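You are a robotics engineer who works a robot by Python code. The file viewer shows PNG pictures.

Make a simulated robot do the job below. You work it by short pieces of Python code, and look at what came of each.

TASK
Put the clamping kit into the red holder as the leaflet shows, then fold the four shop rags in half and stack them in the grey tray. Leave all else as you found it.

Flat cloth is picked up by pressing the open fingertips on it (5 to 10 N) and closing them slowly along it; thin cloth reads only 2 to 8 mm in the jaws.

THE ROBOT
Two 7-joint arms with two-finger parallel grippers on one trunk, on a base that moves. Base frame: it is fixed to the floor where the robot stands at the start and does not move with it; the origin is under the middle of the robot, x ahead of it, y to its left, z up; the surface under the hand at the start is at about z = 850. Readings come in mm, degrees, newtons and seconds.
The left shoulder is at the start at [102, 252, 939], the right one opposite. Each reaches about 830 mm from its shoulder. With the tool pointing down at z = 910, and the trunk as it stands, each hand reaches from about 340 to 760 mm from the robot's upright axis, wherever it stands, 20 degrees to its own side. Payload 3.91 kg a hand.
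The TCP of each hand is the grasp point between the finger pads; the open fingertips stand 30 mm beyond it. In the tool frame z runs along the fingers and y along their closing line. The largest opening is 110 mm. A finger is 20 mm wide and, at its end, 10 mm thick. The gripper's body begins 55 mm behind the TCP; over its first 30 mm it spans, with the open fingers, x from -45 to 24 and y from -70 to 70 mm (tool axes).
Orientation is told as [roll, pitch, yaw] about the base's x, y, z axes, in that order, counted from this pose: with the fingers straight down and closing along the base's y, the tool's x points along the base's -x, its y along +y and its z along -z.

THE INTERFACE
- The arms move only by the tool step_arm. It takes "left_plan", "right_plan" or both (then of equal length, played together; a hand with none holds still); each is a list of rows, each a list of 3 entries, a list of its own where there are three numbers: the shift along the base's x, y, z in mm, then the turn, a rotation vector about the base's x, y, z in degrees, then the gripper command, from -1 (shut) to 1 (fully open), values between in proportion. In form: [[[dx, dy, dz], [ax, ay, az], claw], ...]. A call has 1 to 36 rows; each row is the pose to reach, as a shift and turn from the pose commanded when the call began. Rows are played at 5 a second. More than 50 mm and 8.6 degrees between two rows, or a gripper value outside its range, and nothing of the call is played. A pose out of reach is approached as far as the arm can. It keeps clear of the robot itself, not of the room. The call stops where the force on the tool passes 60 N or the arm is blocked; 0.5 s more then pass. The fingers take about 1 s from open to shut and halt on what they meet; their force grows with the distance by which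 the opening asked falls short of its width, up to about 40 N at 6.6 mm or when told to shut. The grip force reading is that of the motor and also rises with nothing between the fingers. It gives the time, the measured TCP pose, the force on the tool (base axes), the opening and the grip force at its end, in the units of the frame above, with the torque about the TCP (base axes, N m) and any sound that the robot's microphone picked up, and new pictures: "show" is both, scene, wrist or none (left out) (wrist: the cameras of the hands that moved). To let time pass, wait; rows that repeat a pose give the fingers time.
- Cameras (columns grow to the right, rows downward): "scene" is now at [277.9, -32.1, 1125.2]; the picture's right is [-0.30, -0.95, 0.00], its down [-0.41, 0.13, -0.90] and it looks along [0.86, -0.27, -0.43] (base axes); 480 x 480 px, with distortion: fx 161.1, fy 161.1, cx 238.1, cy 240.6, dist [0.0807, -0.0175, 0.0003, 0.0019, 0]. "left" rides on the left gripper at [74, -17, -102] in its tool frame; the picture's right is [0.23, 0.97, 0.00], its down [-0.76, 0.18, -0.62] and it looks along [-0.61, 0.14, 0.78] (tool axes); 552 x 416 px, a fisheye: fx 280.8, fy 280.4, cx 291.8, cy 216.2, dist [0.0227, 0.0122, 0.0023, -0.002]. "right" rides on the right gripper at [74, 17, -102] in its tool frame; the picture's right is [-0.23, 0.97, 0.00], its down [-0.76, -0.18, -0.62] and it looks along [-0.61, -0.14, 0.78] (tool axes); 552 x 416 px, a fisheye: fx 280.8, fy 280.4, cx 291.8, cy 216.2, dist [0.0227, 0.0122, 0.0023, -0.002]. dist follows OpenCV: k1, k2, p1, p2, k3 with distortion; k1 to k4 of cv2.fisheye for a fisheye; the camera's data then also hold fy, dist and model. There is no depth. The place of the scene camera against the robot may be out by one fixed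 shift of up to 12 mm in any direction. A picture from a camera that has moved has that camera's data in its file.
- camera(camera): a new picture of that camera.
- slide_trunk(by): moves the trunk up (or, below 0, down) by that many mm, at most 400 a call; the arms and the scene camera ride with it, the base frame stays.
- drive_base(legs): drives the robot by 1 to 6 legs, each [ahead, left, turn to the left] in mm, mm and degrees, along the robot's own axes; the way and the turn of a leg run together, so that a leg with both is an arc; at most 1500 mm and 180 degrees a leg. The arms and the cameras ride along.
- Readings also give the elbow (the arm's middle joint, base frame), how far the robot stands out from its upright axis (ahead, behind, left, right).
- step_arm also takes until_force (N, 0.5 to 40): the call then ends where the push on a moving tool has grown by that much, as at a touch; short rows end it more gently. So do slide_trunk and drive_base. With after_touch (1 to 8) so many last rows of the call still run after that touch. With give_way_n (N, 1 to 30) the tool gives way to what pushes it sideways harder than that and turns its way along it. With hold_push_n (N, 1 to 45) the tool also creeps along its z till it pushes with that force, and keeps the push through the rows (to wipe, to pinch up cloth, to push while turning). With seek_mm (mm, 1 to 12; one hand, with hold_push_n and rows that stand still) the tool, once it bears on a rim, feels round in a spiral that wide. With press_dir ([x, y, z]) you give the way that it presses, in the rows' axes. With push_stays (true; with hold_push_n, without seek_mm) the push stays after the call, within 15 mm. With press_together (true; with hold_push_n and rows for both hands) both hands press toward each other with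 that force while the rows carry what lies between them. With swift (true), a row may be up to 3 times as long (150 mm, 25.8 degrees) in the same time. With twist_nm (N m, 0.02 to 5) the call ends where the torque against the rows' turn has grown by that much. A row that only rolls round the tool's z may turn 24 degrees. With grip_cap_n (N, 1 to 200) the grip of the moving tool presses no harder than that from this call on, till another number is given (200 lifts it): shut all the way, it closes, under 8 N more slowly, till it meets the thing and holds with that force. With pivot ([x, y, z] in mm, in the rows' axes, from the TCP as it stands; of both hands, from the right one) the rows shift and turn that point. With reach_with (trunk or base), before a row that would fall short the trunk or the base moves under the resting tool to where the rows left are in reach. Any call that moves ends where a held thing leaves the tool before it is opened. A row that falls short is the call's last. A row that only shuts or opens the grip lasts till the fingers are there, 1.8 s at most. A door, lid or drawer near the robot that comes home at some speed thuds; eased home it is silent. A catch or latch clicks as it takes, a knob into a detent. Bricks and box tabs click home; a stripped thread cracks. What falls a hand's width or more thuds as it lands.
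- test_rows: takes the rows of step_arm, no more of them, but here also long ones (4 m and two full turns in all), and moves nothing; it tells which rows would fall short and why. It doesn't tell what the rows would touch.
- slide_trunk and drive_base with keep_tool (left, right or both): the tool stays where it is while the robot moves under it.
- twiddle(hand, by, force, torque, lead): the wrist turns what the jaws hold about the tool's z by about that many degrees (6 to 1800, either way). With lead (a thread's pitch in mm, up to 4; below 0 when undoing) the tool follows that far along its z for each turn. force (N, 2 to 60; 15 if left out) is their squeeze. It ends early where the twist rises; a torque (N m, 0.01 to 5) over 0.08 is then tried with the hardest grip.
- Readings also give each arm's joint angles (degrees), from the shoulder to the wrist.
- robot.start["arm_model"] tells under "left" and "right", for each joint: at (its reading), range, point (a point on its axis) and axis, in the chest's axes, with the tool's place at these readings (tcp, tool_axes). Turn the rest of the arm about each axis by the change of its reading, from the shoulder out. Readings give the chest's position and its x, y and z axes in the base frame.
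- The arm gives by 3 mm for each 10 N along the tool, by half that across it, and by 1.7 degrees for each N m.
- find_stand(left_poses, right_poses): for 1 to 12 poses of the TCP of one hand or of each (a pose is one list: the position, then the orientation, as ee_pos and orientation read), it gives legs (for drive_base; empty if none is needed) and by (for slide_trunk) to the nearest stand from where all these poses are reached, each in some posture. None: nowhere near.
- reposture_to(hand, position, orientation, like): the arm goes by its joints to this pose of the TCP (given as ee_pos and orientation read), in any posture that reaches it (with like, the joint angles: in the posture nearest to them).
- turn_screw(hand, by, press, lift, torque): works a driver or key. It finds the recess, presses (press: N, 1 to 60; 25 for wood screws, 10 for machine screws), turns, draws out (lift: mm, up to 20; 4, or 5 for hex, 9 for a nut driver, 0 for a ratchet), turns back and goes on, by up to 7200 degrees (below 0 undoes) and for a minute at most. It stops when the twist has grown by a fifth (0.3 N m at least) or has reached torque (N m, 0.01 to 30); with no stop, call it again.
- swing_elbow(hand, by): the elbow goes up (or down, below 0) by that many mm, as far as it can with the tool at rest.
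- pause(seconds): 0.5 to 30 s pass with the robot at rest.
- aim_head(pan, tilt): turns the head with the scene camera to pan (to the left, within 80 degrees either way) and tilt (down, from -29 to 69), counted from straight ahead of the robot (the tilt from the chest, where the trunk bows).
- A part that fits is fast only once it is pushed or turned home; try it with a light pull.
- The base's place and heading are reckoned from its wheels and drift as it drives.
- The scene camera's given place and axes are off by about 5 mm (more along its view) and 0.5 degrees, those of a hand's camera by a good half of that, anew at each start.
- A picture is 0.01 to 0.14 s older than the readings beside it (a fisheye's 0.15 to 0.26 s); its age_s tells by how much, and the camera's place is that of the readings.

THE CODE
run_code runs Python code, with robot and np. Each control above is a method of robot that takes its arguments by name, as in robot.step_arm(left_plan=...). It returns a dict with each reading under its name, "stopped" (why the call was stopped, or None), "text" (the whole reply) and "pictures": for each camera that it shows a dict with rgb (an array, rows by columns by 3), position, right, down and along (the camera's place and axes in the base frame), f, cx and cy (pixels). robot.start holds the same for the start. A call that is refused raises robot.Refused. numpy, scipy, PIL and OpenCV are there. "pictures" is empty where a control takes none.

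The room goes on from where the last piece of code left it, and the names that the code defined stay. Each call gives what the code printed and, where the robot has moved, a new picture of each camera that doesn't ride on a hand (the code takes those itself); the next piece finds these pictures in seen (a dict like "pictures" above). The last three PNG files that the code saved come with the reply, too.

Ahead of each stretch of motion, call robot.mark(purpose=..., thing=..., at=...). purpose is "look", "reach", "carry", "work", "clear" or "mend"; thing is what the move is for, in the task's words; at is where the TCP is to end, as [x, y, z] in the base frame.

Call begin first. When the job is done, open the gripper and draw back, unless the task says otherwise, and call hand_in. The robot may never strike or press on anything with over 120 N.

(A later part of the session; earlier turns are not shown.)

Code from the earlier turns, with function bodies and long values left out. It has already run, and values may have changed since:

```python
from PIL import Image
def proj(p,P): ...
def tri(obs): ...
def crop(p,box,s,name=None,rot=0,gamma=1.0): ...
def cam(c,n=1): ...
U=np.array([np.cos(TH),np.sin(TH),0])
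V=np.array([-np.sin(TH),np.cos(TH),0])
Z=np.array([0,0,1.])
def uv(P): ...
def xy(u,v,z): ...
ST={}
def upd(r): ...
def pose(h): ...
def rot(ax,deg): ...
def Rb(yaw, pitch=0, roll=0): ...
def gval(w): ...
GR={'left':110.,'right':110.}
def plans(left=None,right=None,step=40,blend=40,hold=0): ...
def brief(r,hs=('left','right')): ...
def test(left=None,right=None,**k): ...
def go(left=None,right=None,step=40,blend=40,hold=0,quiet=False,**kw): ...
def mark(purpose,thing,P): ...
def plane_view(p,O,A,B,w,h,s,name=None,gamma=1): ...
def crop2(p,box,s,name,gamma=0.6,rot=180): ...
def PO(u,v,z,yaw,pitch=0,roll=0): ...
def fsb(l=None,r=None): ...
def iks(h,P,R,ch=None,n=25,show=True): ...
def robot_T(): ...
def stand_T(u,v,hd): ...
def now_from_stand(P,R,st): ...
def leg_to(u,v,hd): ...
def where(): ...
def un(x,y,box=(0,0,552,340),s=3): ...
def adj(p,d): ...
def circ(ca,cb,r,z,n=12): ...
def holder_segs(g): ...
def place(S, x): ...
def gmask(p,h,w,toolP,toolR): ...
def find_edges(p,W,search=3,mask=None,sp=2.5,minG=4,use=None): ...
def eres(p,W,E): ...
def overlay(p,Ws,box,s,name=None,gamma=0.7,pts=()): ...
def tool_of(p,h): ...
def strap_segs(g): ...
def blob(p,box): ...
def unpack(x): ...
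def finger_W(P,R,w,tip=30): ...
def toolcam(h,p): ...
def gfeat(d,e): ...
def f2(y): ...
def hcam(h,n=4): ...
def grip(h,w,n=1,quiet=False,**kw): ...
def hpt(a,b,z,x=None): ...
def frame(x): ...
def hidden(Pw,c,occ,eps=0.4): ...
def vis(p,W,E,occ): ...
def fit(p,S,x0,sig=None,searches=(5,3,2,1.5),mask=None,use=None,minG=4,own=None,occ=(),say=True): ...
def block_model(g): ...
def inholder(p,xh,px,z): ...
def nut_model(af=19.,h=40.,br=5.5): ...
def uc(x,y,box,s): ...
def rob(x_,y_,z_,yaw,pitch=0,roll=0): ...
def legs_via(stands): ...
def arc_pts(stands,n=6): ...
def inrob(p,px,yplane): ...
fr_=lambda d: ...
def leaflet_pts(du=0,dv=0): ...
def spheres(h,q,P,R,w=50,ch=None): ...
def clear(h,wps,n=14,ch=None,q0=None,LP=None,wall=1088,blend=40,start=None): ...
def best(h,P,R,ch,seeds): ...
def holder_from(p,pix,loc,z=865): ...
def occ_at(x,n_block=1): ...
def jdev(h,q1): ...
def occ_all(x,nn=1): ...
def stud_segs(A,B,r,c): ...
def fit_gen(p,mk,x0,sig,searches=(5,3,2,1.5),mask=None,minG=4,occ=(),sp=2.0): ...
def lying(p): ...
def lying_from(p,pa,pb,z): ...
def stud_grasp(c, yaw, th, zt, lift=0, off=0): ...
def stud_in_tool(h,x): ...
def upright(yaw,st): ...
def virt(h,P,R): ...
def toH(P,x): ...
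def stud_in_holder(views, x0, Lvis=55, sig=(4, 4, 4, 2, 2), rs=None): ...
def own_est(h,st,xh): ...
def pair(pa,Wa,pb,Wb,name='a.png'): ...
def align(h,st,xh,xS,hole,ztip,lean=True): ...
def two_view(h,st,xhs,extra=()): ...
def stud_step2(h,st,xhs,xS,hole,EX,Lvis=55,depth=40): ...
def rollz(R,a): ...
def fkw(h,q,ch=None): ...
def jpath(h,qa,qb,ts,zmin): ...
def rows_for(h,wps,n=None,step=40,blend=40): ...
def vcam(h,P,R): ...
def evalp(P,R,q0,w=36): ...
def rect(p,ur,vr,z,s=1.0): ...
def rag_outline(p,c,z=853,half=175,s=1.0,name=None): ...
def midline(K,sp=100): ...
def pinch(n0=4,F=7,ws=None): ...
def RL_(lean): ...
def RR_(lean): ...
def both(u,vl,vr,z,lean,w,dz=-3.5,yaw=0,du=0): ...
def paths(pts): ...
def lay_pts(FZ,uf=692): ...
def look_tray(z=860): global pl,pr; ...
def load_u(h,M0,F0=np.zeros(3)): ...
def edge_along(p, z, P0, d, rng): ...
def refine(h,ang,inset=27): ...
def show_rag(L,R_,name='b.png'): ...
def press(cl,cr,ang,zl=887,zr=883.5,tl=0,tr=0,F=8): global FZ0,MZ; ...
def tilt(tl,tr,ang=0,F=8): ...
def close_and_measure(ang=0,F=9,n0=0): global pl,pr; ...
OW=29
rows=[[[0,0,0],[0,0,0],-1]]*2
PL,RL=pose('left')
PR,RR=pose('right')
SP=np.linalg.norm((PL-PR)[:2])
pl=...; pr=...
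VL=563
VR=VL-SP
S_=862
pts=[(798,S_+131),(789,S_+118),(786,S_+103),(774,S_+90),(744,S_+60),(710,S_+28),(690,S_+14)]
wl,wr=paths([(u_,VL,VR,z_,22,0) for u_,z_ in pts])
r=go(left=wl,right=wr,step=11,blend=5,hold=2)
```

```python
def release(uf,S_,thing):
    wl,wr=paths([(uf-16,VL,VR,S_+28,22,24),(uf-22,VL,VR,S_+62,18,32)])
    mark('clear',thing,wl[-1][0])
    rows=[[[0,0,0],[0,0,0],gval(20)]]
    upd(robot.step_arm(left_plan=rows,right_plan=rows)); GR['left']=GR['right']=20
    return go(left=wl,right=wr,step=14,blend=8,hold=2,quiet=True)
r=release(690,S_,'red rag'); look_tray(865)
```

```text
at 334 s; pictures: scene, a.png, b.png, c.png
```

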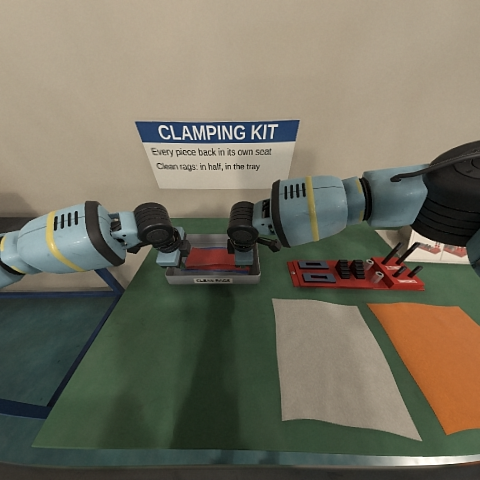

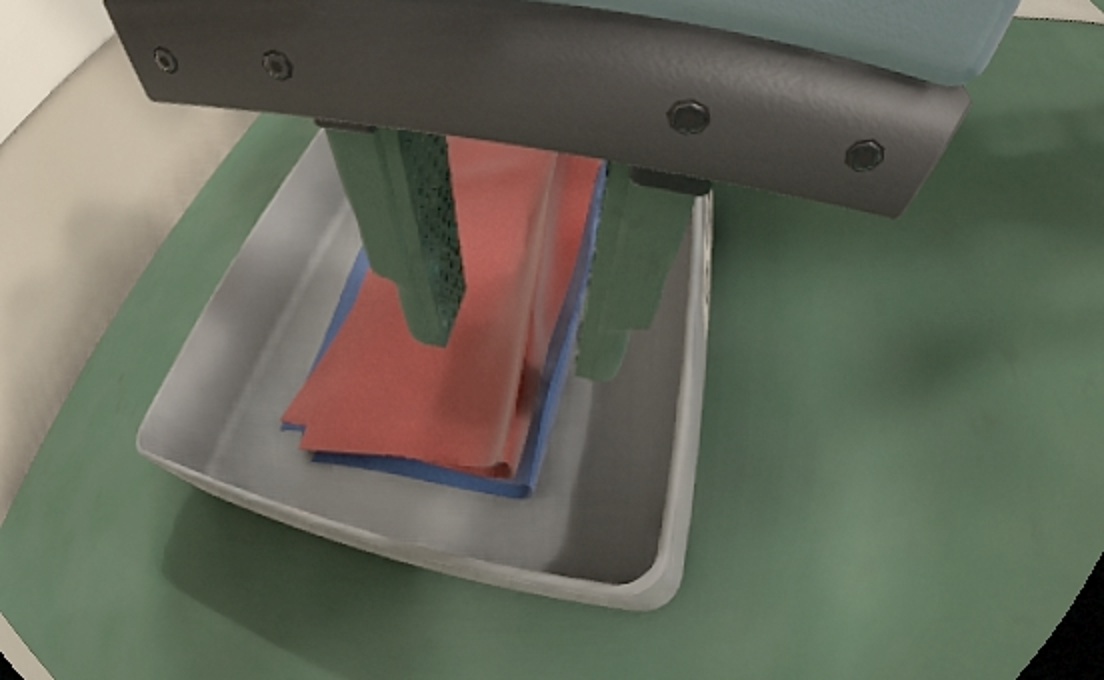

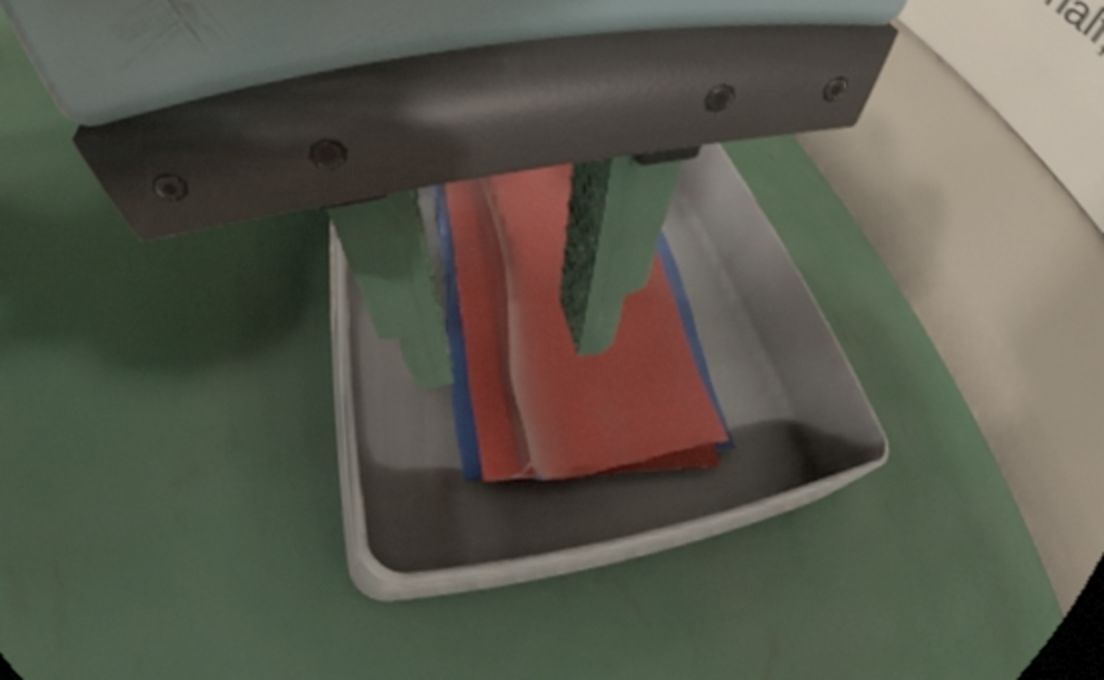

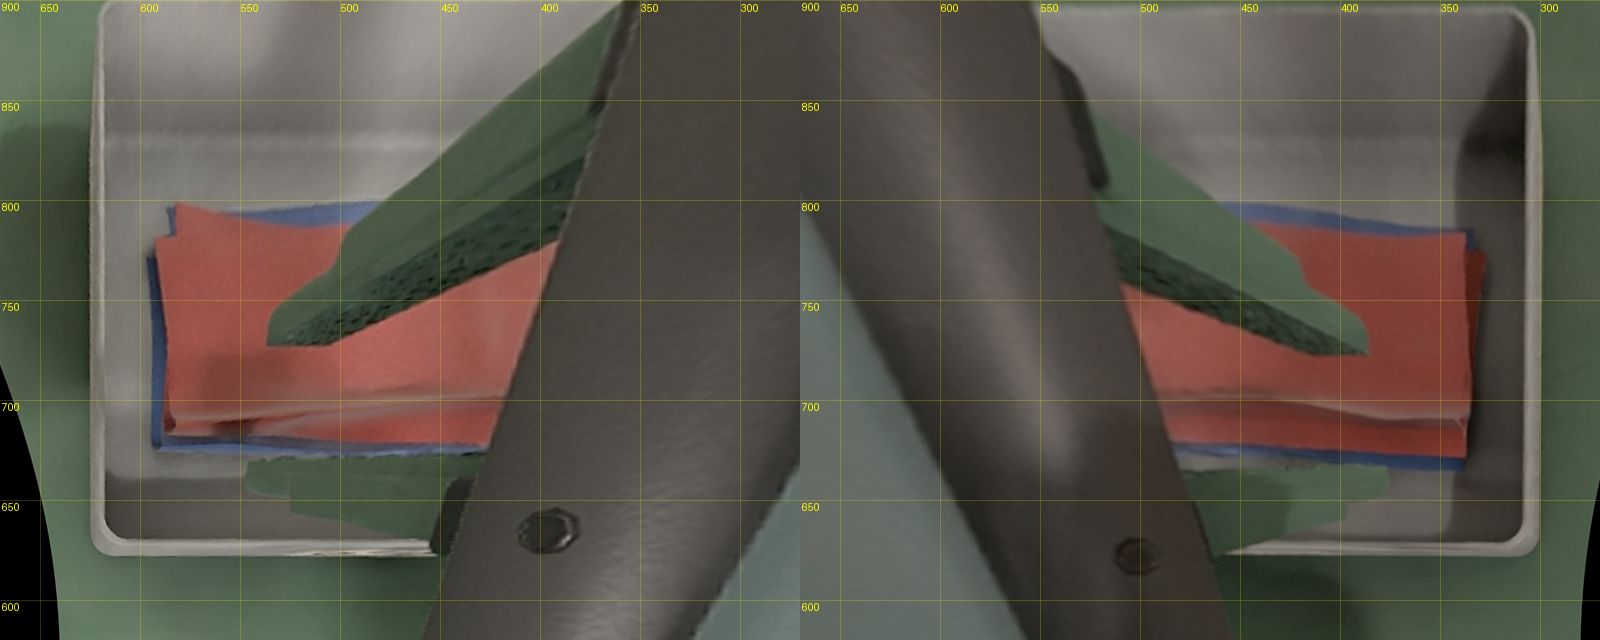

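```python
OW=41; ang=-3.0
HL=xy(439.5,251,930); HR=xy(431,44,927); RLw=rot(Z,ang)@rot(V,0.8)@Rb(-90); RRw=rot(Z,ang)@rot(V,0.5)@Rb(90)
wl=[(xy(625,545,972),RL_(12),OW),(xy(510,380,968),RL_(0),OW),(HL+[0,0,15]+U*10+V*15,RLw,OW),(HL,RLw,OW)]
wr=[(xy(620,340,972),RR_(12),OW),(xy(503,173,965),RR_(0),OW),(HR+[0,0,15]+U*10+V*15,RRw,OW),(HR,RRw,OW)]
o=test(left=wl+[(HL-[0,0,48],RLw,OW)],right=wr+[(HR-[0,0,48],RRw,OW)])
if 'every' in o['text']:
    mark('reach','white rag, on its middle line',HL-[0,0,46])
    r=go(left=wl,right=wr,step=38,hold=2)
    L=refine('left',ang); R_=refine('right',ang); show_rag(L,R_)
```

```text
every row is in reach
t 336.7 stopped: None
  left uvz [440.69 251.62 930.5 ] ori [-0.9, -0.1, -108.2] F [0.58 0.16 0.  ] w 41.0 gf 0.1 q [101.6, -6.0, -90.3, 98.8, 80.1, -92.3, 11.5] elb [ 490.28  556.25 1112.1 ]
  right uvz [430.67  44.51 927.6 ] ori [0.6, -0.2, 71.5] F [ 0.09  0.44 -0.5 ] w 40.8 gf 0.1 q [133.4, 78.4, -125.7, 139.9, 81.4, -77.0, -25.4] elb [ 265.58 -205.5  1191.2 ]
  > left joints allow a turn about the tool's z of: [180.0, -170.0]
  > right joints allow a turn about the tool's z of: [190.0, -140.0]
left pinch [447.88 257.5 ] length 246.75 contrast [0.06 0.05 0.05]
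right pinch [428.85  50.36] length 249.75 contrast [0.05 0.04 0.04]
at 337 s; pictures: scene, b.png
```

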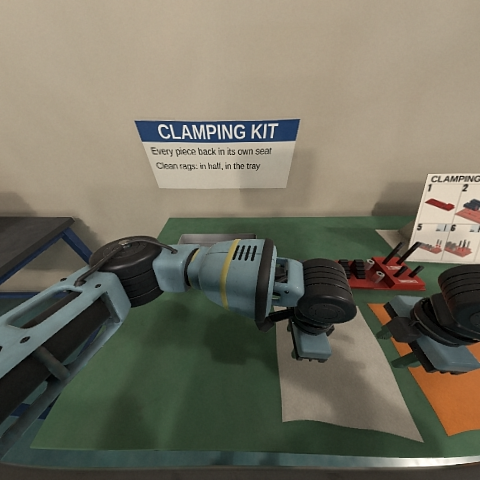

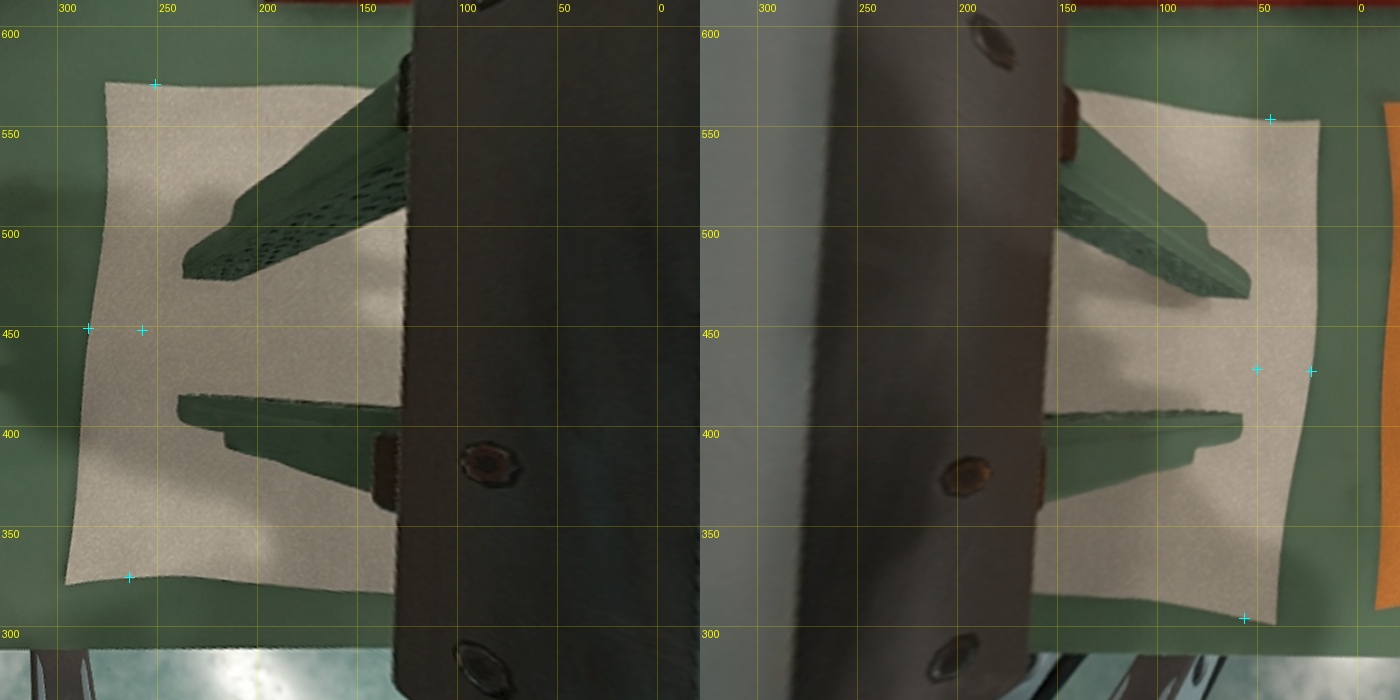

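```python
ang=-4.5
mark('reach','white rag, on its middle line',xy(447.5,257.5,883))
press((447.5,257.5),(428.5,50.5),ang,tl=0.8,tr=0.5,F=7)
```

```text
{'left': array([-0.01,  0.04,  0.  ]), 'right': array([0.  , 0.02, 0.01])} {'left': array([0.2, 0.1, 0.3]), 'right': array([ 0.1,  0. , -0.4])}
t 339.1 stopped: None
  left uvz [446.85 257.07 882.9 ] ori [-0.8, -0.1, -110.0] F [0.41 1.15 8.2 ] w 41.0 gf 0.1 q [97.2, -5.0, -95.0, 96.3, 75.4, -88.0, 7.2] elb [ 484.07  562.94 1090.9 ]
  right uvz [429.38  50.28 879.9 ] ori [0.5, 0.3, 69.6] F [-0.87 -0.97  7.7 ] w 40.8 gf 0.0 q [118.8, 75.0, -121.9, 137.2, 72.1, -72.0, -20.0] elb [ 284.68 -199.17 1176.  ]
  > left joints allow a turn about the tool's z of: [180.0, -180.0]
  > right joints allow a turn about the tool's z of: [190.0, -150.0]
left (np.float64(16.4), np.float64(4.9), array([0.2, 1. , 7.9]))
right (np.float64(4.0), np.float64(-11.6), array([-1. , -1. ,  8.1]))
at 339 s; pictures: scene
```

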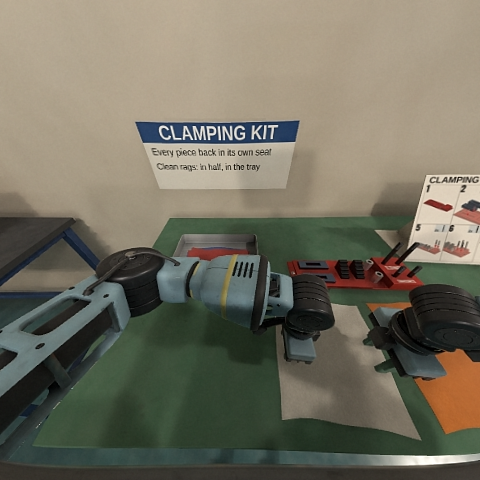

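```python
def close_all(ang,tl=0,tr=0,F=7,stepw=6.8,n0=2):
    global pl,pr
    for k in range(4):
        w0=max(ST['left_grip_width'],ST['right_grip_width']); n=max(1,int(round(w0/stepw))); ws=[w0]*n0+list(np.linspace(w0,0,n+1)[1:])+[0]
        ax=rot(Z,ang)@V; pls={}
        for h,t in(('left',tl),('right',tr)):
            P,R=pose(h); d=R[:,2]*30; sh=d-rot(ax,t)@d; pls[h+'_plan']=[[sh.tolist(),(ax*t).tolist(),gval(w)] for w in ws]
        if w0<8: r=upd(robot.step_arm(left_plan=[[[0,0,0],[0,0,0],-1]]*2,right_plan=[[[0,0,0],[0,0,0],-1]]*2))
        else: r=upd(robot.step_arm(**pls,hold_push_n=F))
        print(r['t'],r['stopped'],r['left_grip_width'],r['right_grip_width'],r['left_finger_force'],r['right_finger_force'])
        if r['stopped'] is None: break
        tl=tr=0; n0=3
    GR['left']=GR['right']=0
    pl=hcam('left',3); pr=hcam('right',3); a=np.radians(ang); du=np.array([np.cos(a),np.sin(a)]); out=[]
    for h,p_,z in(('left',pl,854),('right',pr,851)):
        c=uv(pose(h)[0])[:2]; tb,mb=edge_along(p_,z,c,du,(72,134)); tf,mf=edge_along(p_,z,c,-du,(72,134)); print(h,'back',tb,'front',tf)
        out.append((c,p_,[c+du*tb,c-du*tf,c]))
    show_rag(*out)
    I=Image.new('RGB',(1104,1000)); I.paste(crop(pl,(0,40,552,290),2,rot=180,gamma=0.8),(0,0)); I.paste(crop(pr,(0,40,552,290),2,rot=180,gamma=0.8),(0,500)); I.save('a.png')
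mark('work','white rag: pinch it up along the middle line',xy(447.5,257.5,883))
close_all(ang,tl=-0.3)
```

```text
342.3 None 2.2 2.0 39.8 40.6
left back 104.5 front 90.5
right back 111.25 front 109.0
at 342 s; pictures: scene, b.png, a.png
```

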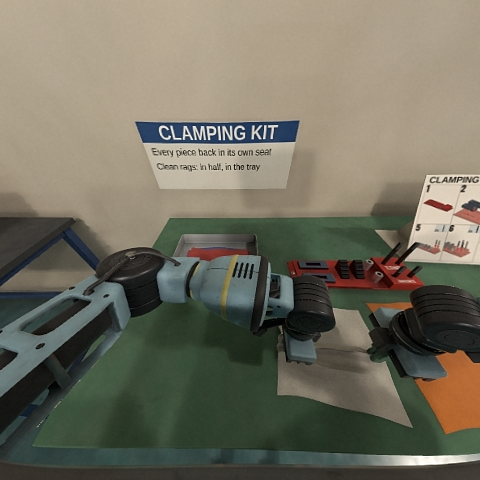

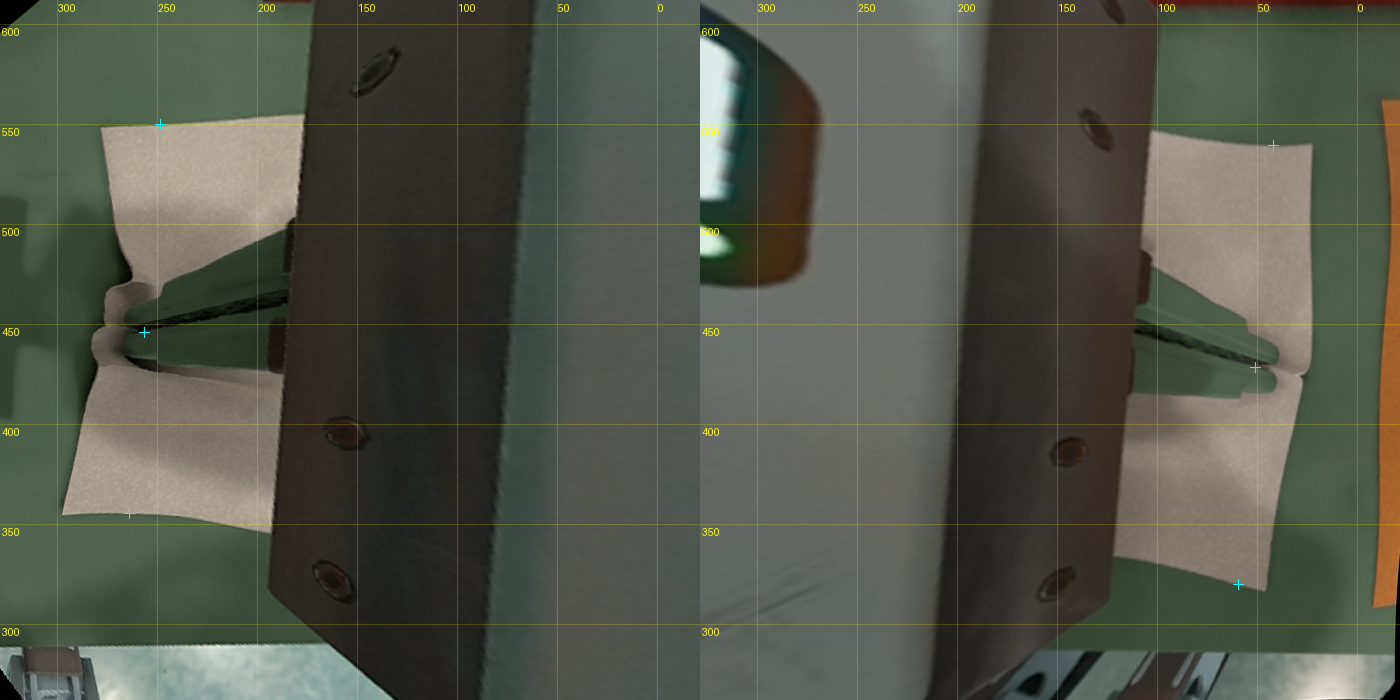

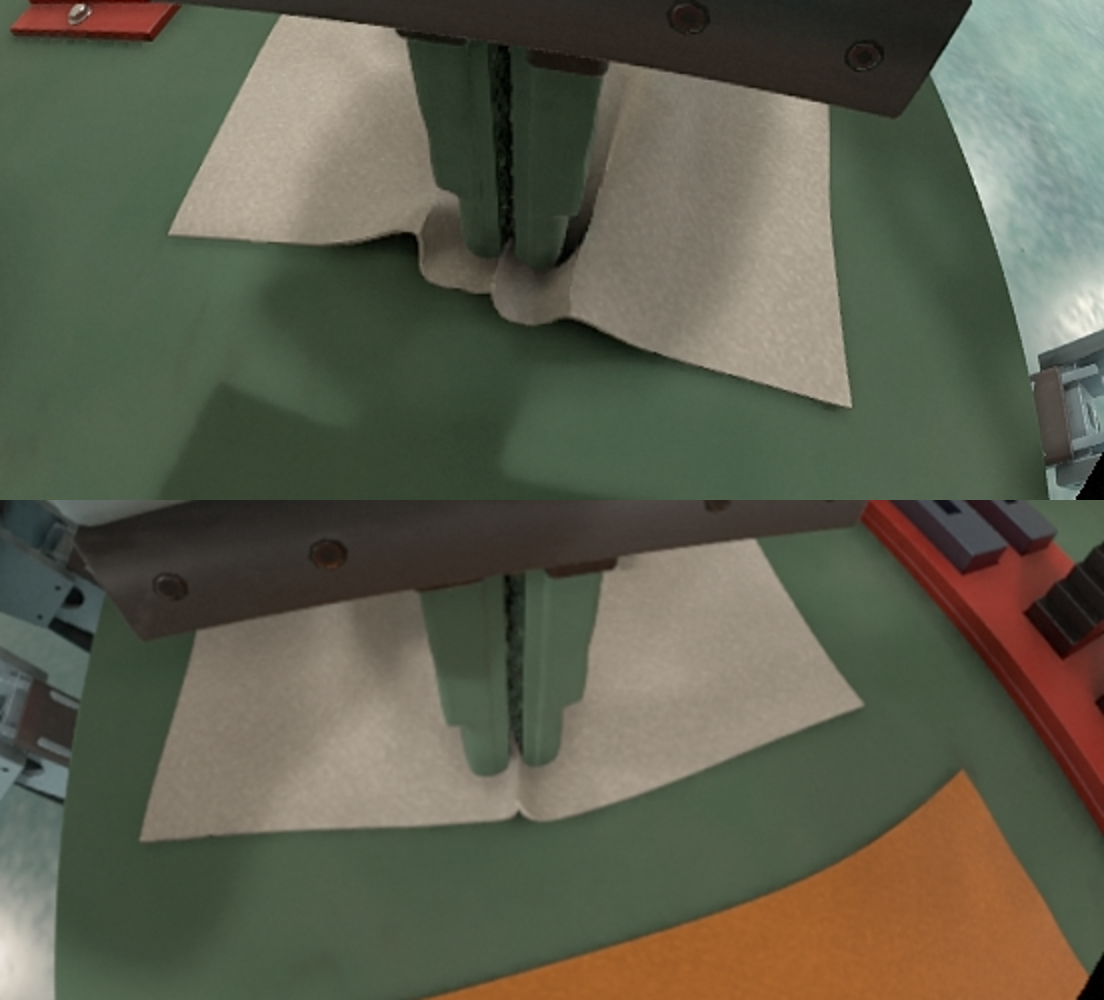

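```python
PL,RL=pose('left'); PR,RR=pose('right'); SP=np.linalg.norm((PL-PR)[:2]); print(SP)
a,b=uv(PL),uv(PR); cu,cv=(a[0]+b[0])/2,(a[1]+b[1])/2
def pr_(cu,cv,z,an,ln=0):
    d=np.array([-np.sin(np.radians(an)),np.cos(np.radians(an))])*SP/2
    return (xy(cu+d[0],cv+d[1],z),rot(Z,an)@RL_(ln),0),(xy(cu-d[0],cv-d[1],z-3.5),rot(Z,an)@RR_(ln),0)
W=[pr_(cu+6,cv+4,985,-4),pr_(cu+45,cv+50,1062,-1)]
wl=[(PL+[0,0,25],RL,0)]+[w[0] for w in W]; wr=[(PR+[0,0,25],RR,0)]+[w[1] for w in W]
o=test(left=wl,right=wr,step=24)
mark('work','white rag: lift it so that it hangs folded in half',wl[-1][0])
r=go(left=wl,right=wr,step=24,hold=3)
def look_hang():
    global pl,pr
    pl=hcam('left',3); pr=hcam('right',3)
    I=Image.new('RGB',(1104,1000)); I.paste(crop(pl,(0,40,552,290),2,rot=180,gamma=0.7),(0,0)); I.paste(crop(pr,(0,40,552,290),2,rot=180,gamma=0.7),(0,500)); I.save('a.png')
    S=cam('scene',6); c=proj(S,(pose('left')[0]+pose('right')[0])/2-[0,0,80])[0].astype(int); crop(S,(c[0]-100,c[1]-60,c[0]+100,c[1]+60),6,'c.png',gamma=0.8)
look_hang()
```

```text
206.67288162698077
every row is in reach
t 345.2 stopped: None
  left uvz [ 484.93  306.85 1058.6 ] ori [-0.1, -0.1, -106.7] F [-0.04 -1.36 -0.1 ] w 2.2 gf 40.1 q [114.8, 3.3, -80.3, 101.7, 94.4, -99.1, 7.3] elb [ 499.92  610.92 1198.1 ]
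  right uvz [ 481.41  100.3  1055.4 ] ori [0.3, -0.2, 73.4] F [ 0.07  1.99 -1.  ] w 2.0 gf 39.8 q [138.0, 63.9, -105.4, 131.4, 103.7, -88.6, -22.6] elb [ 332.34 -169.34 1246.  ]
  > left joints allow a turn about the tool's z of: [180.0, -190.0]
  > right joints allow a turn about the tool's z of: [200.0, -150.0]
at 346 s; pictures: scene, a.png, c.png
```

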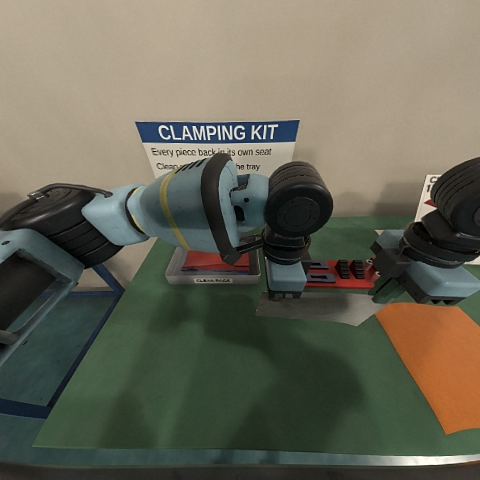

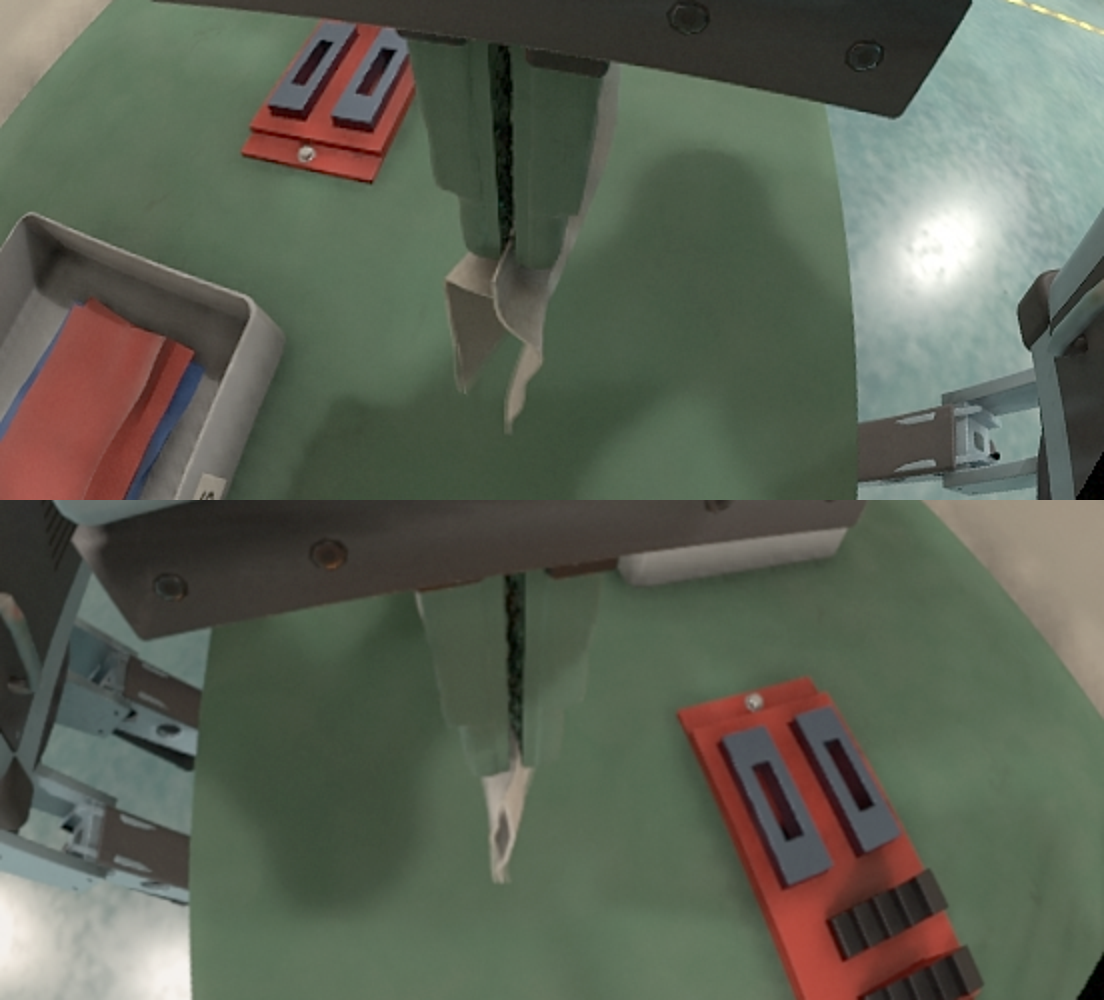

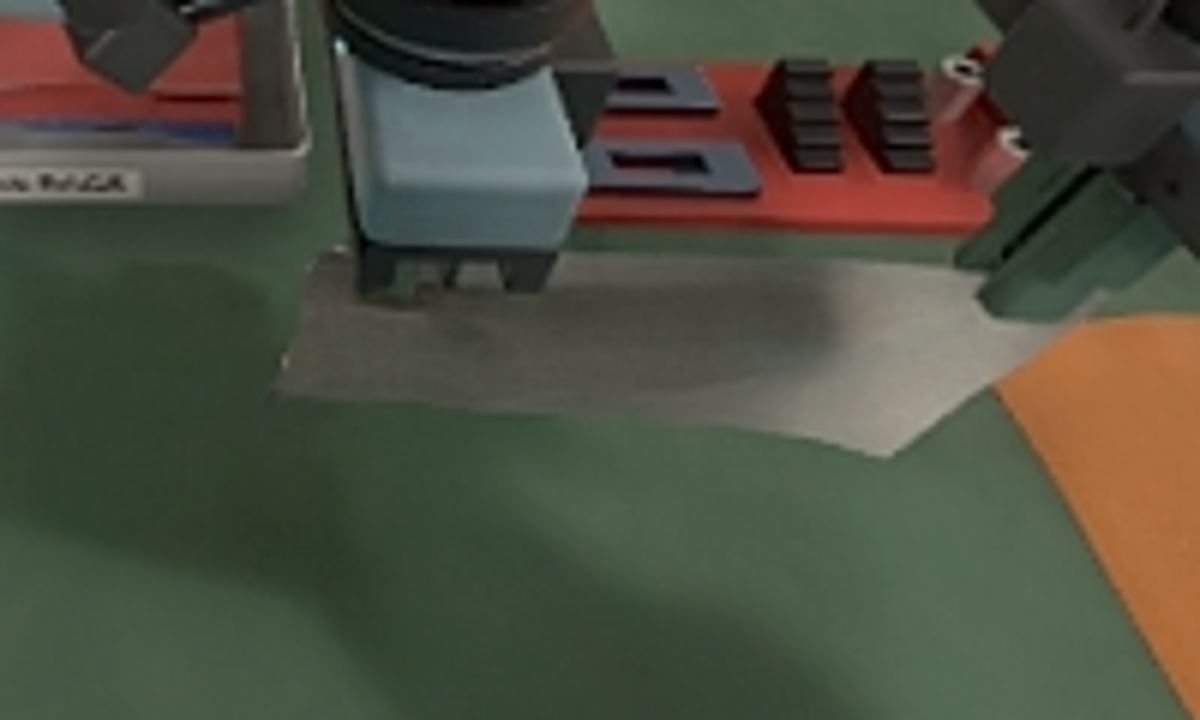

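```python
S=cam('scene',6); c=proj(S,(pose('left')[0]+pose('right')[0])/2-[0,0,80])[0].astype(int)
sp=lambda x,y:(c[0]-100+x/6-0.5,c[1]-60+y/6-0.5)
b2=(0,40,552,290)
def show(t): print(uv(t[0]) if isinstance(t,tuple) else uv(t), t[1:] if isinstance(t,tuple) else '')
show(tri([(pl,*un(510,432,b2,2)),(S,*sp(272,397))]))
show(tri([(pr,*un(497,383,b2,2)),(S,*sp(888,458))]))
pl=hcam('left',8); crop(pl,(230,60,350,250),6,'a.png',rot=180,gamma=0.6)
```

```text
[481.44 337.94 941.42] ([array([-0.5, 10.3]), array([-3.1,  0.8])],)
[471.59  85.92 929.45] ([array([-0.8,  0.6]), array([0.3, 0.4])],)
at 346 s; pictures: a.png
```

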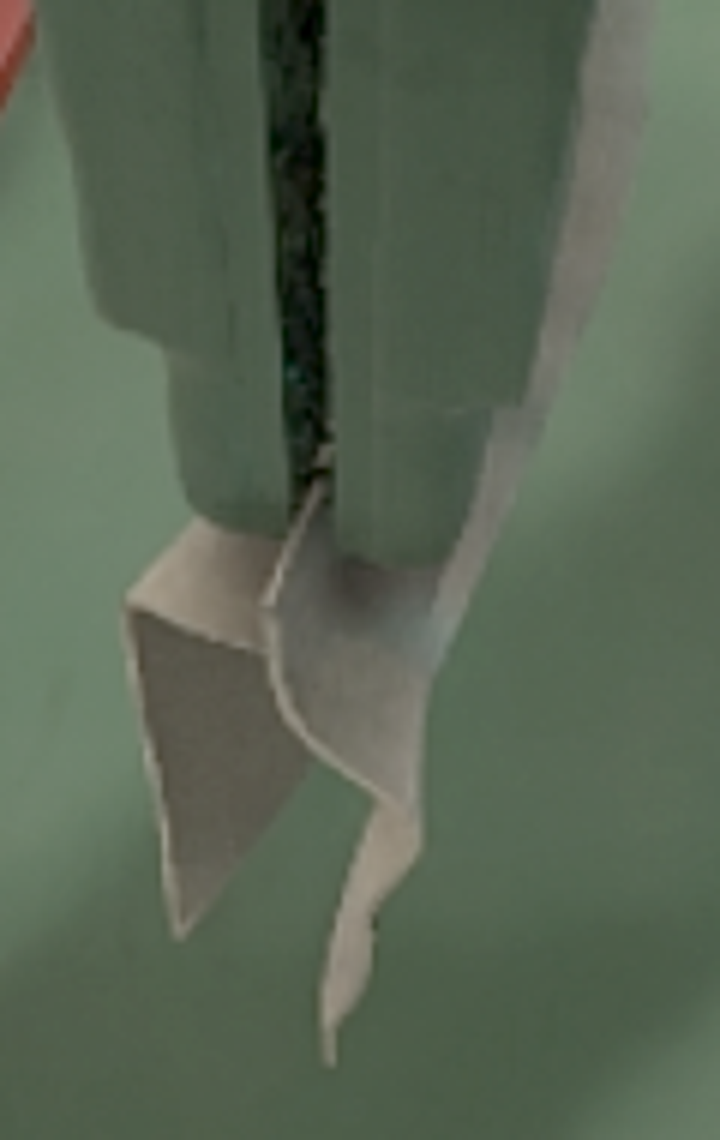

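```python
SP=202.7; VL=563; VR=VL-SP; S_=867
mark('carry','white rag, laid folded on the stack in the tray',xy(675,VL,S_+47))
wl,wr=paths([(580,490,490-SP,1048,5,0),(710,VL,VR,1046,16,0),(804,VL,VR,S_+138,22,0)])
o=test(left=wl,right=wr,step=30)
r=go(left=wl,right=wr,step=32,hold=4); look_hang()
```

```text
every row is in reach
t 350.6 stopped: None
  left uvz [ 793.14  563.55 1033.  ] ori [21.7, -0.1, -105.2] F [ 0.86 -1.22 -0.9 ] w 2.2 gf 39.7 q [110.7, 26.9, -80.9, 69.9, 71.1, -81.0, -47.4] elb [ 476.23  745.38 1173.  ]
  right uvz [ 791.79  359.99 1028.5 ] ori [-22.1, 0.2, 74.9] F [-0.24  2.74 -2.  ] w 2.0 gf 40.3 q [121.7, 0.4, -104.1, 51.8, 88.2, -71.1, -36.7] elb [ 500.74  143.95 1224.  ]
  > left joints allow a turn about the tool's z of: [120.0, -270.0]
  > right joints allow a turn about the tool's z of: [210.0, -130.0]
at 352 s; pictures: scene, a.png, c.png
```

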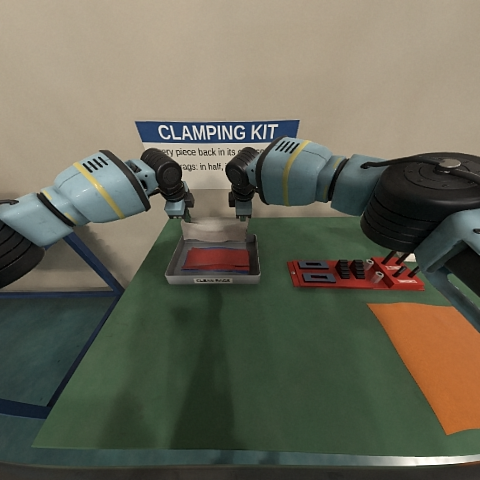

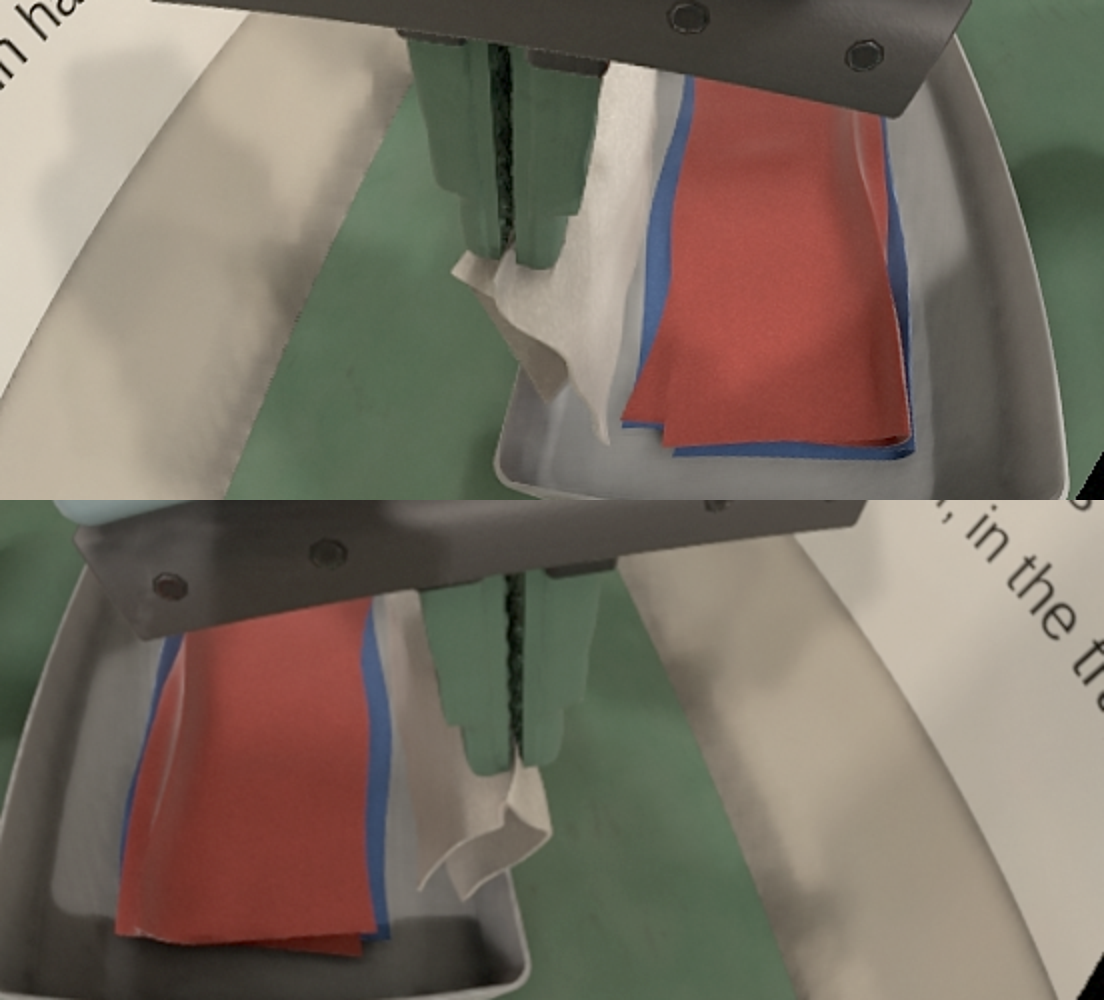

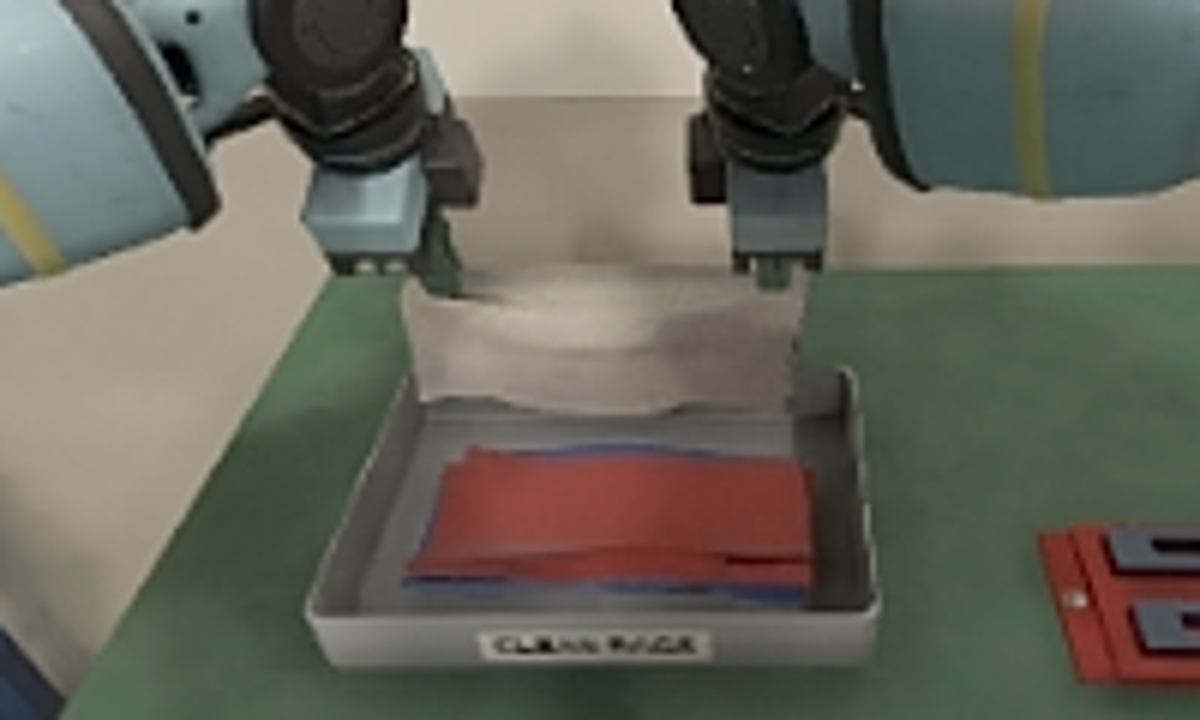

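```python
SP=198; VL=561; VR=VL-SP
pts=[(805,S_+120),(788,S_+105),(765,S_+88),(737,S_+62),(706,S_+33),(686,S_+19)]
wl,wr=paths([(u_,VL,VR,z_,22,0) for u_,z_ in pts])
r=go(left=wl,right=wr,step=12,blend=6,hold=2)
look_tray(868)
```

```text
t 355.7 stopped: None
  left uvz [674.74 560.92 913.5 ] ori [22.0, 0.2, -105.5] F [ 1.02  0.8  -1.  ] w 2.2 gf 39.8 q [98.7, 40.6, -86.9, 102.2, 58.7, -76.4, -25.9] elb [ 429.84  814.6  1115.  ]
  right uvz [675.27 362.54 911.1 ] ori [-22.0, 0.2, 74.3] F [ 0.02  0.32 -1.9 ] w 2.0 gf 39.9 q [118.5, 8.6, -113.9, 86.5, 74.1, -64.1, -4.4] elb [ 504.1    94.04 1200.8 ]
  > left joints allow a turn about the tool's z of: [160.0, -260.0]
  > right joints allow a turn about the tool's z of: [230.0, -170.0]
at 356 s; pictures: scene, a.png, b.png, c.png
```

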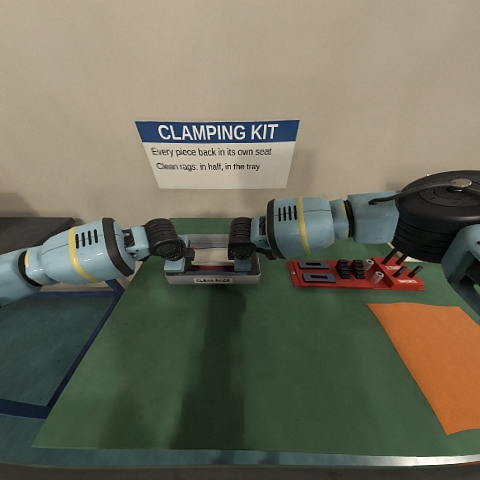

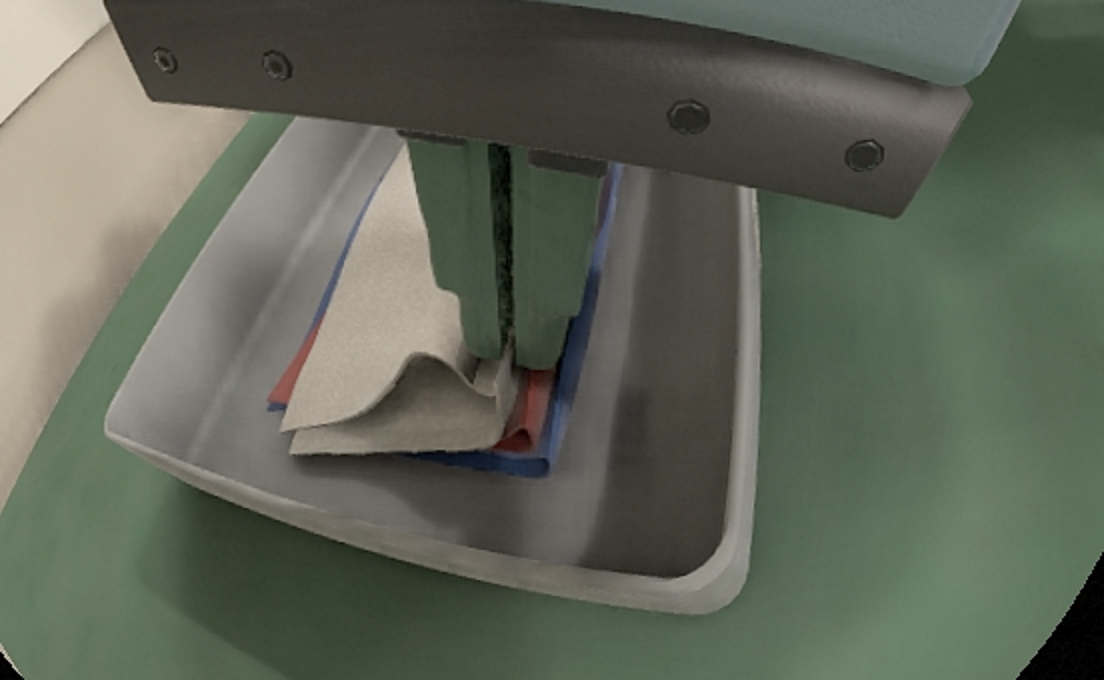

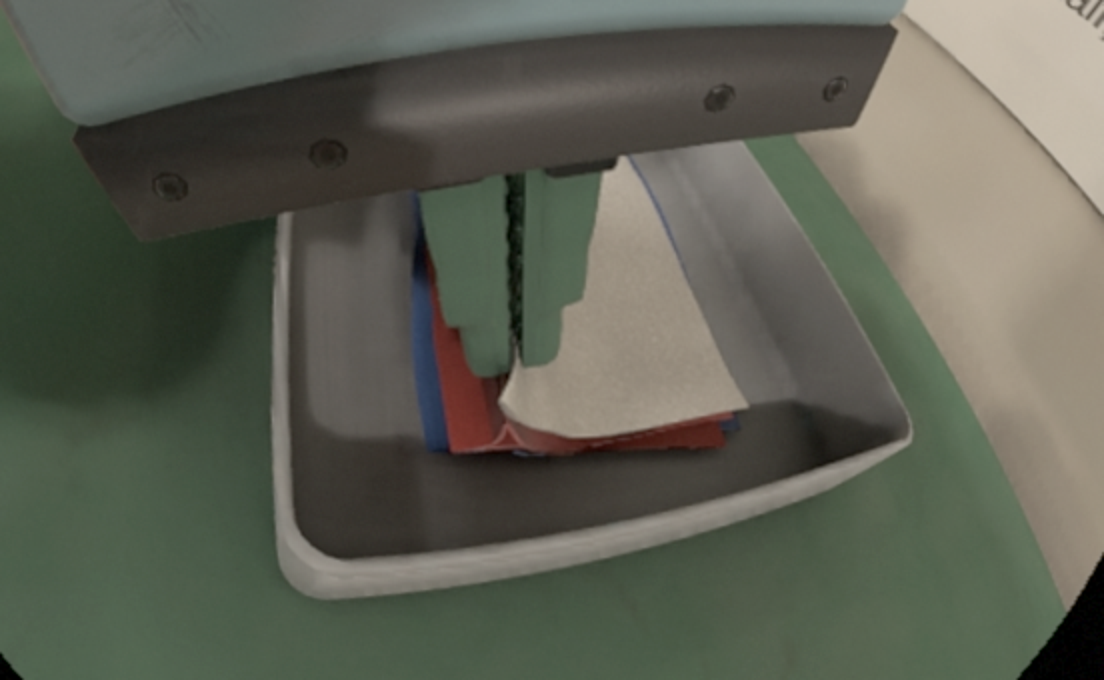

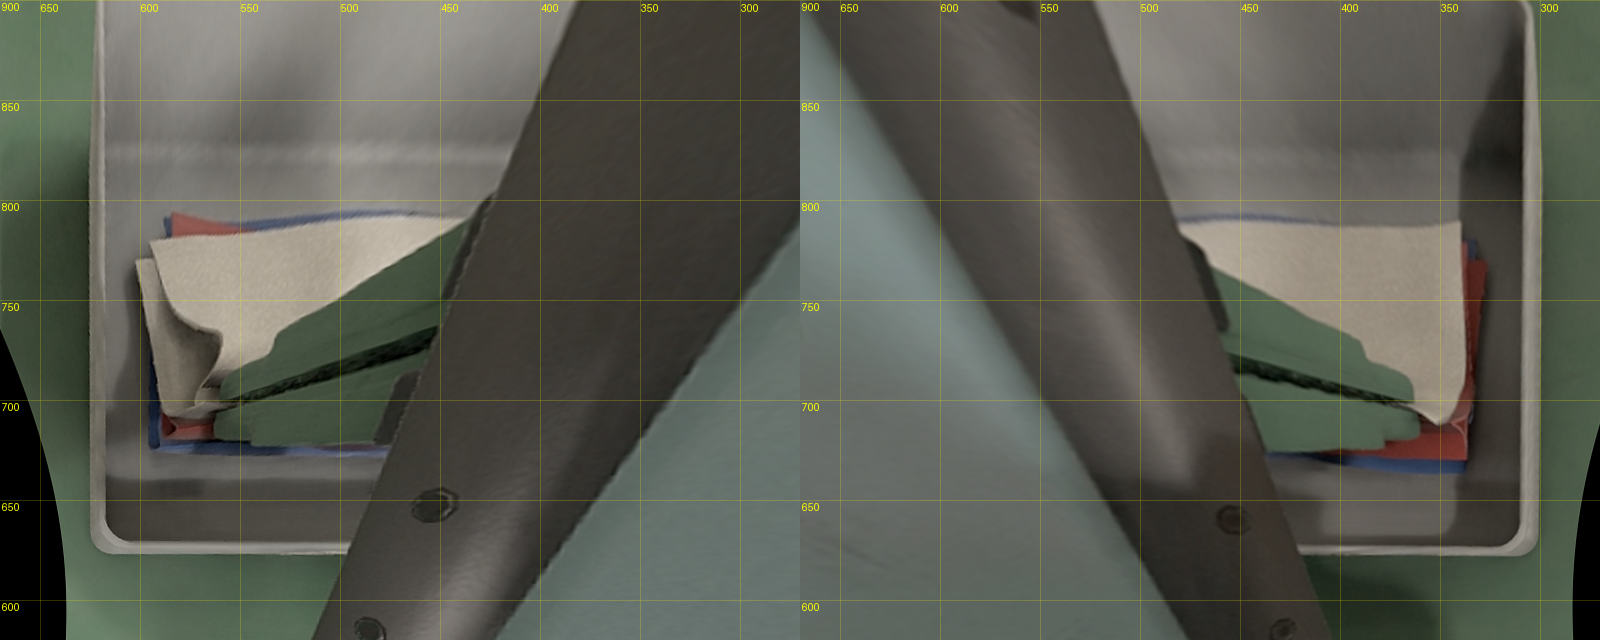

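```python
r=release(686,S_+3,'white rag'); look_tray(870)
```

```text
at 358 s; pictures: scene, a.png, b.png, c.png
```

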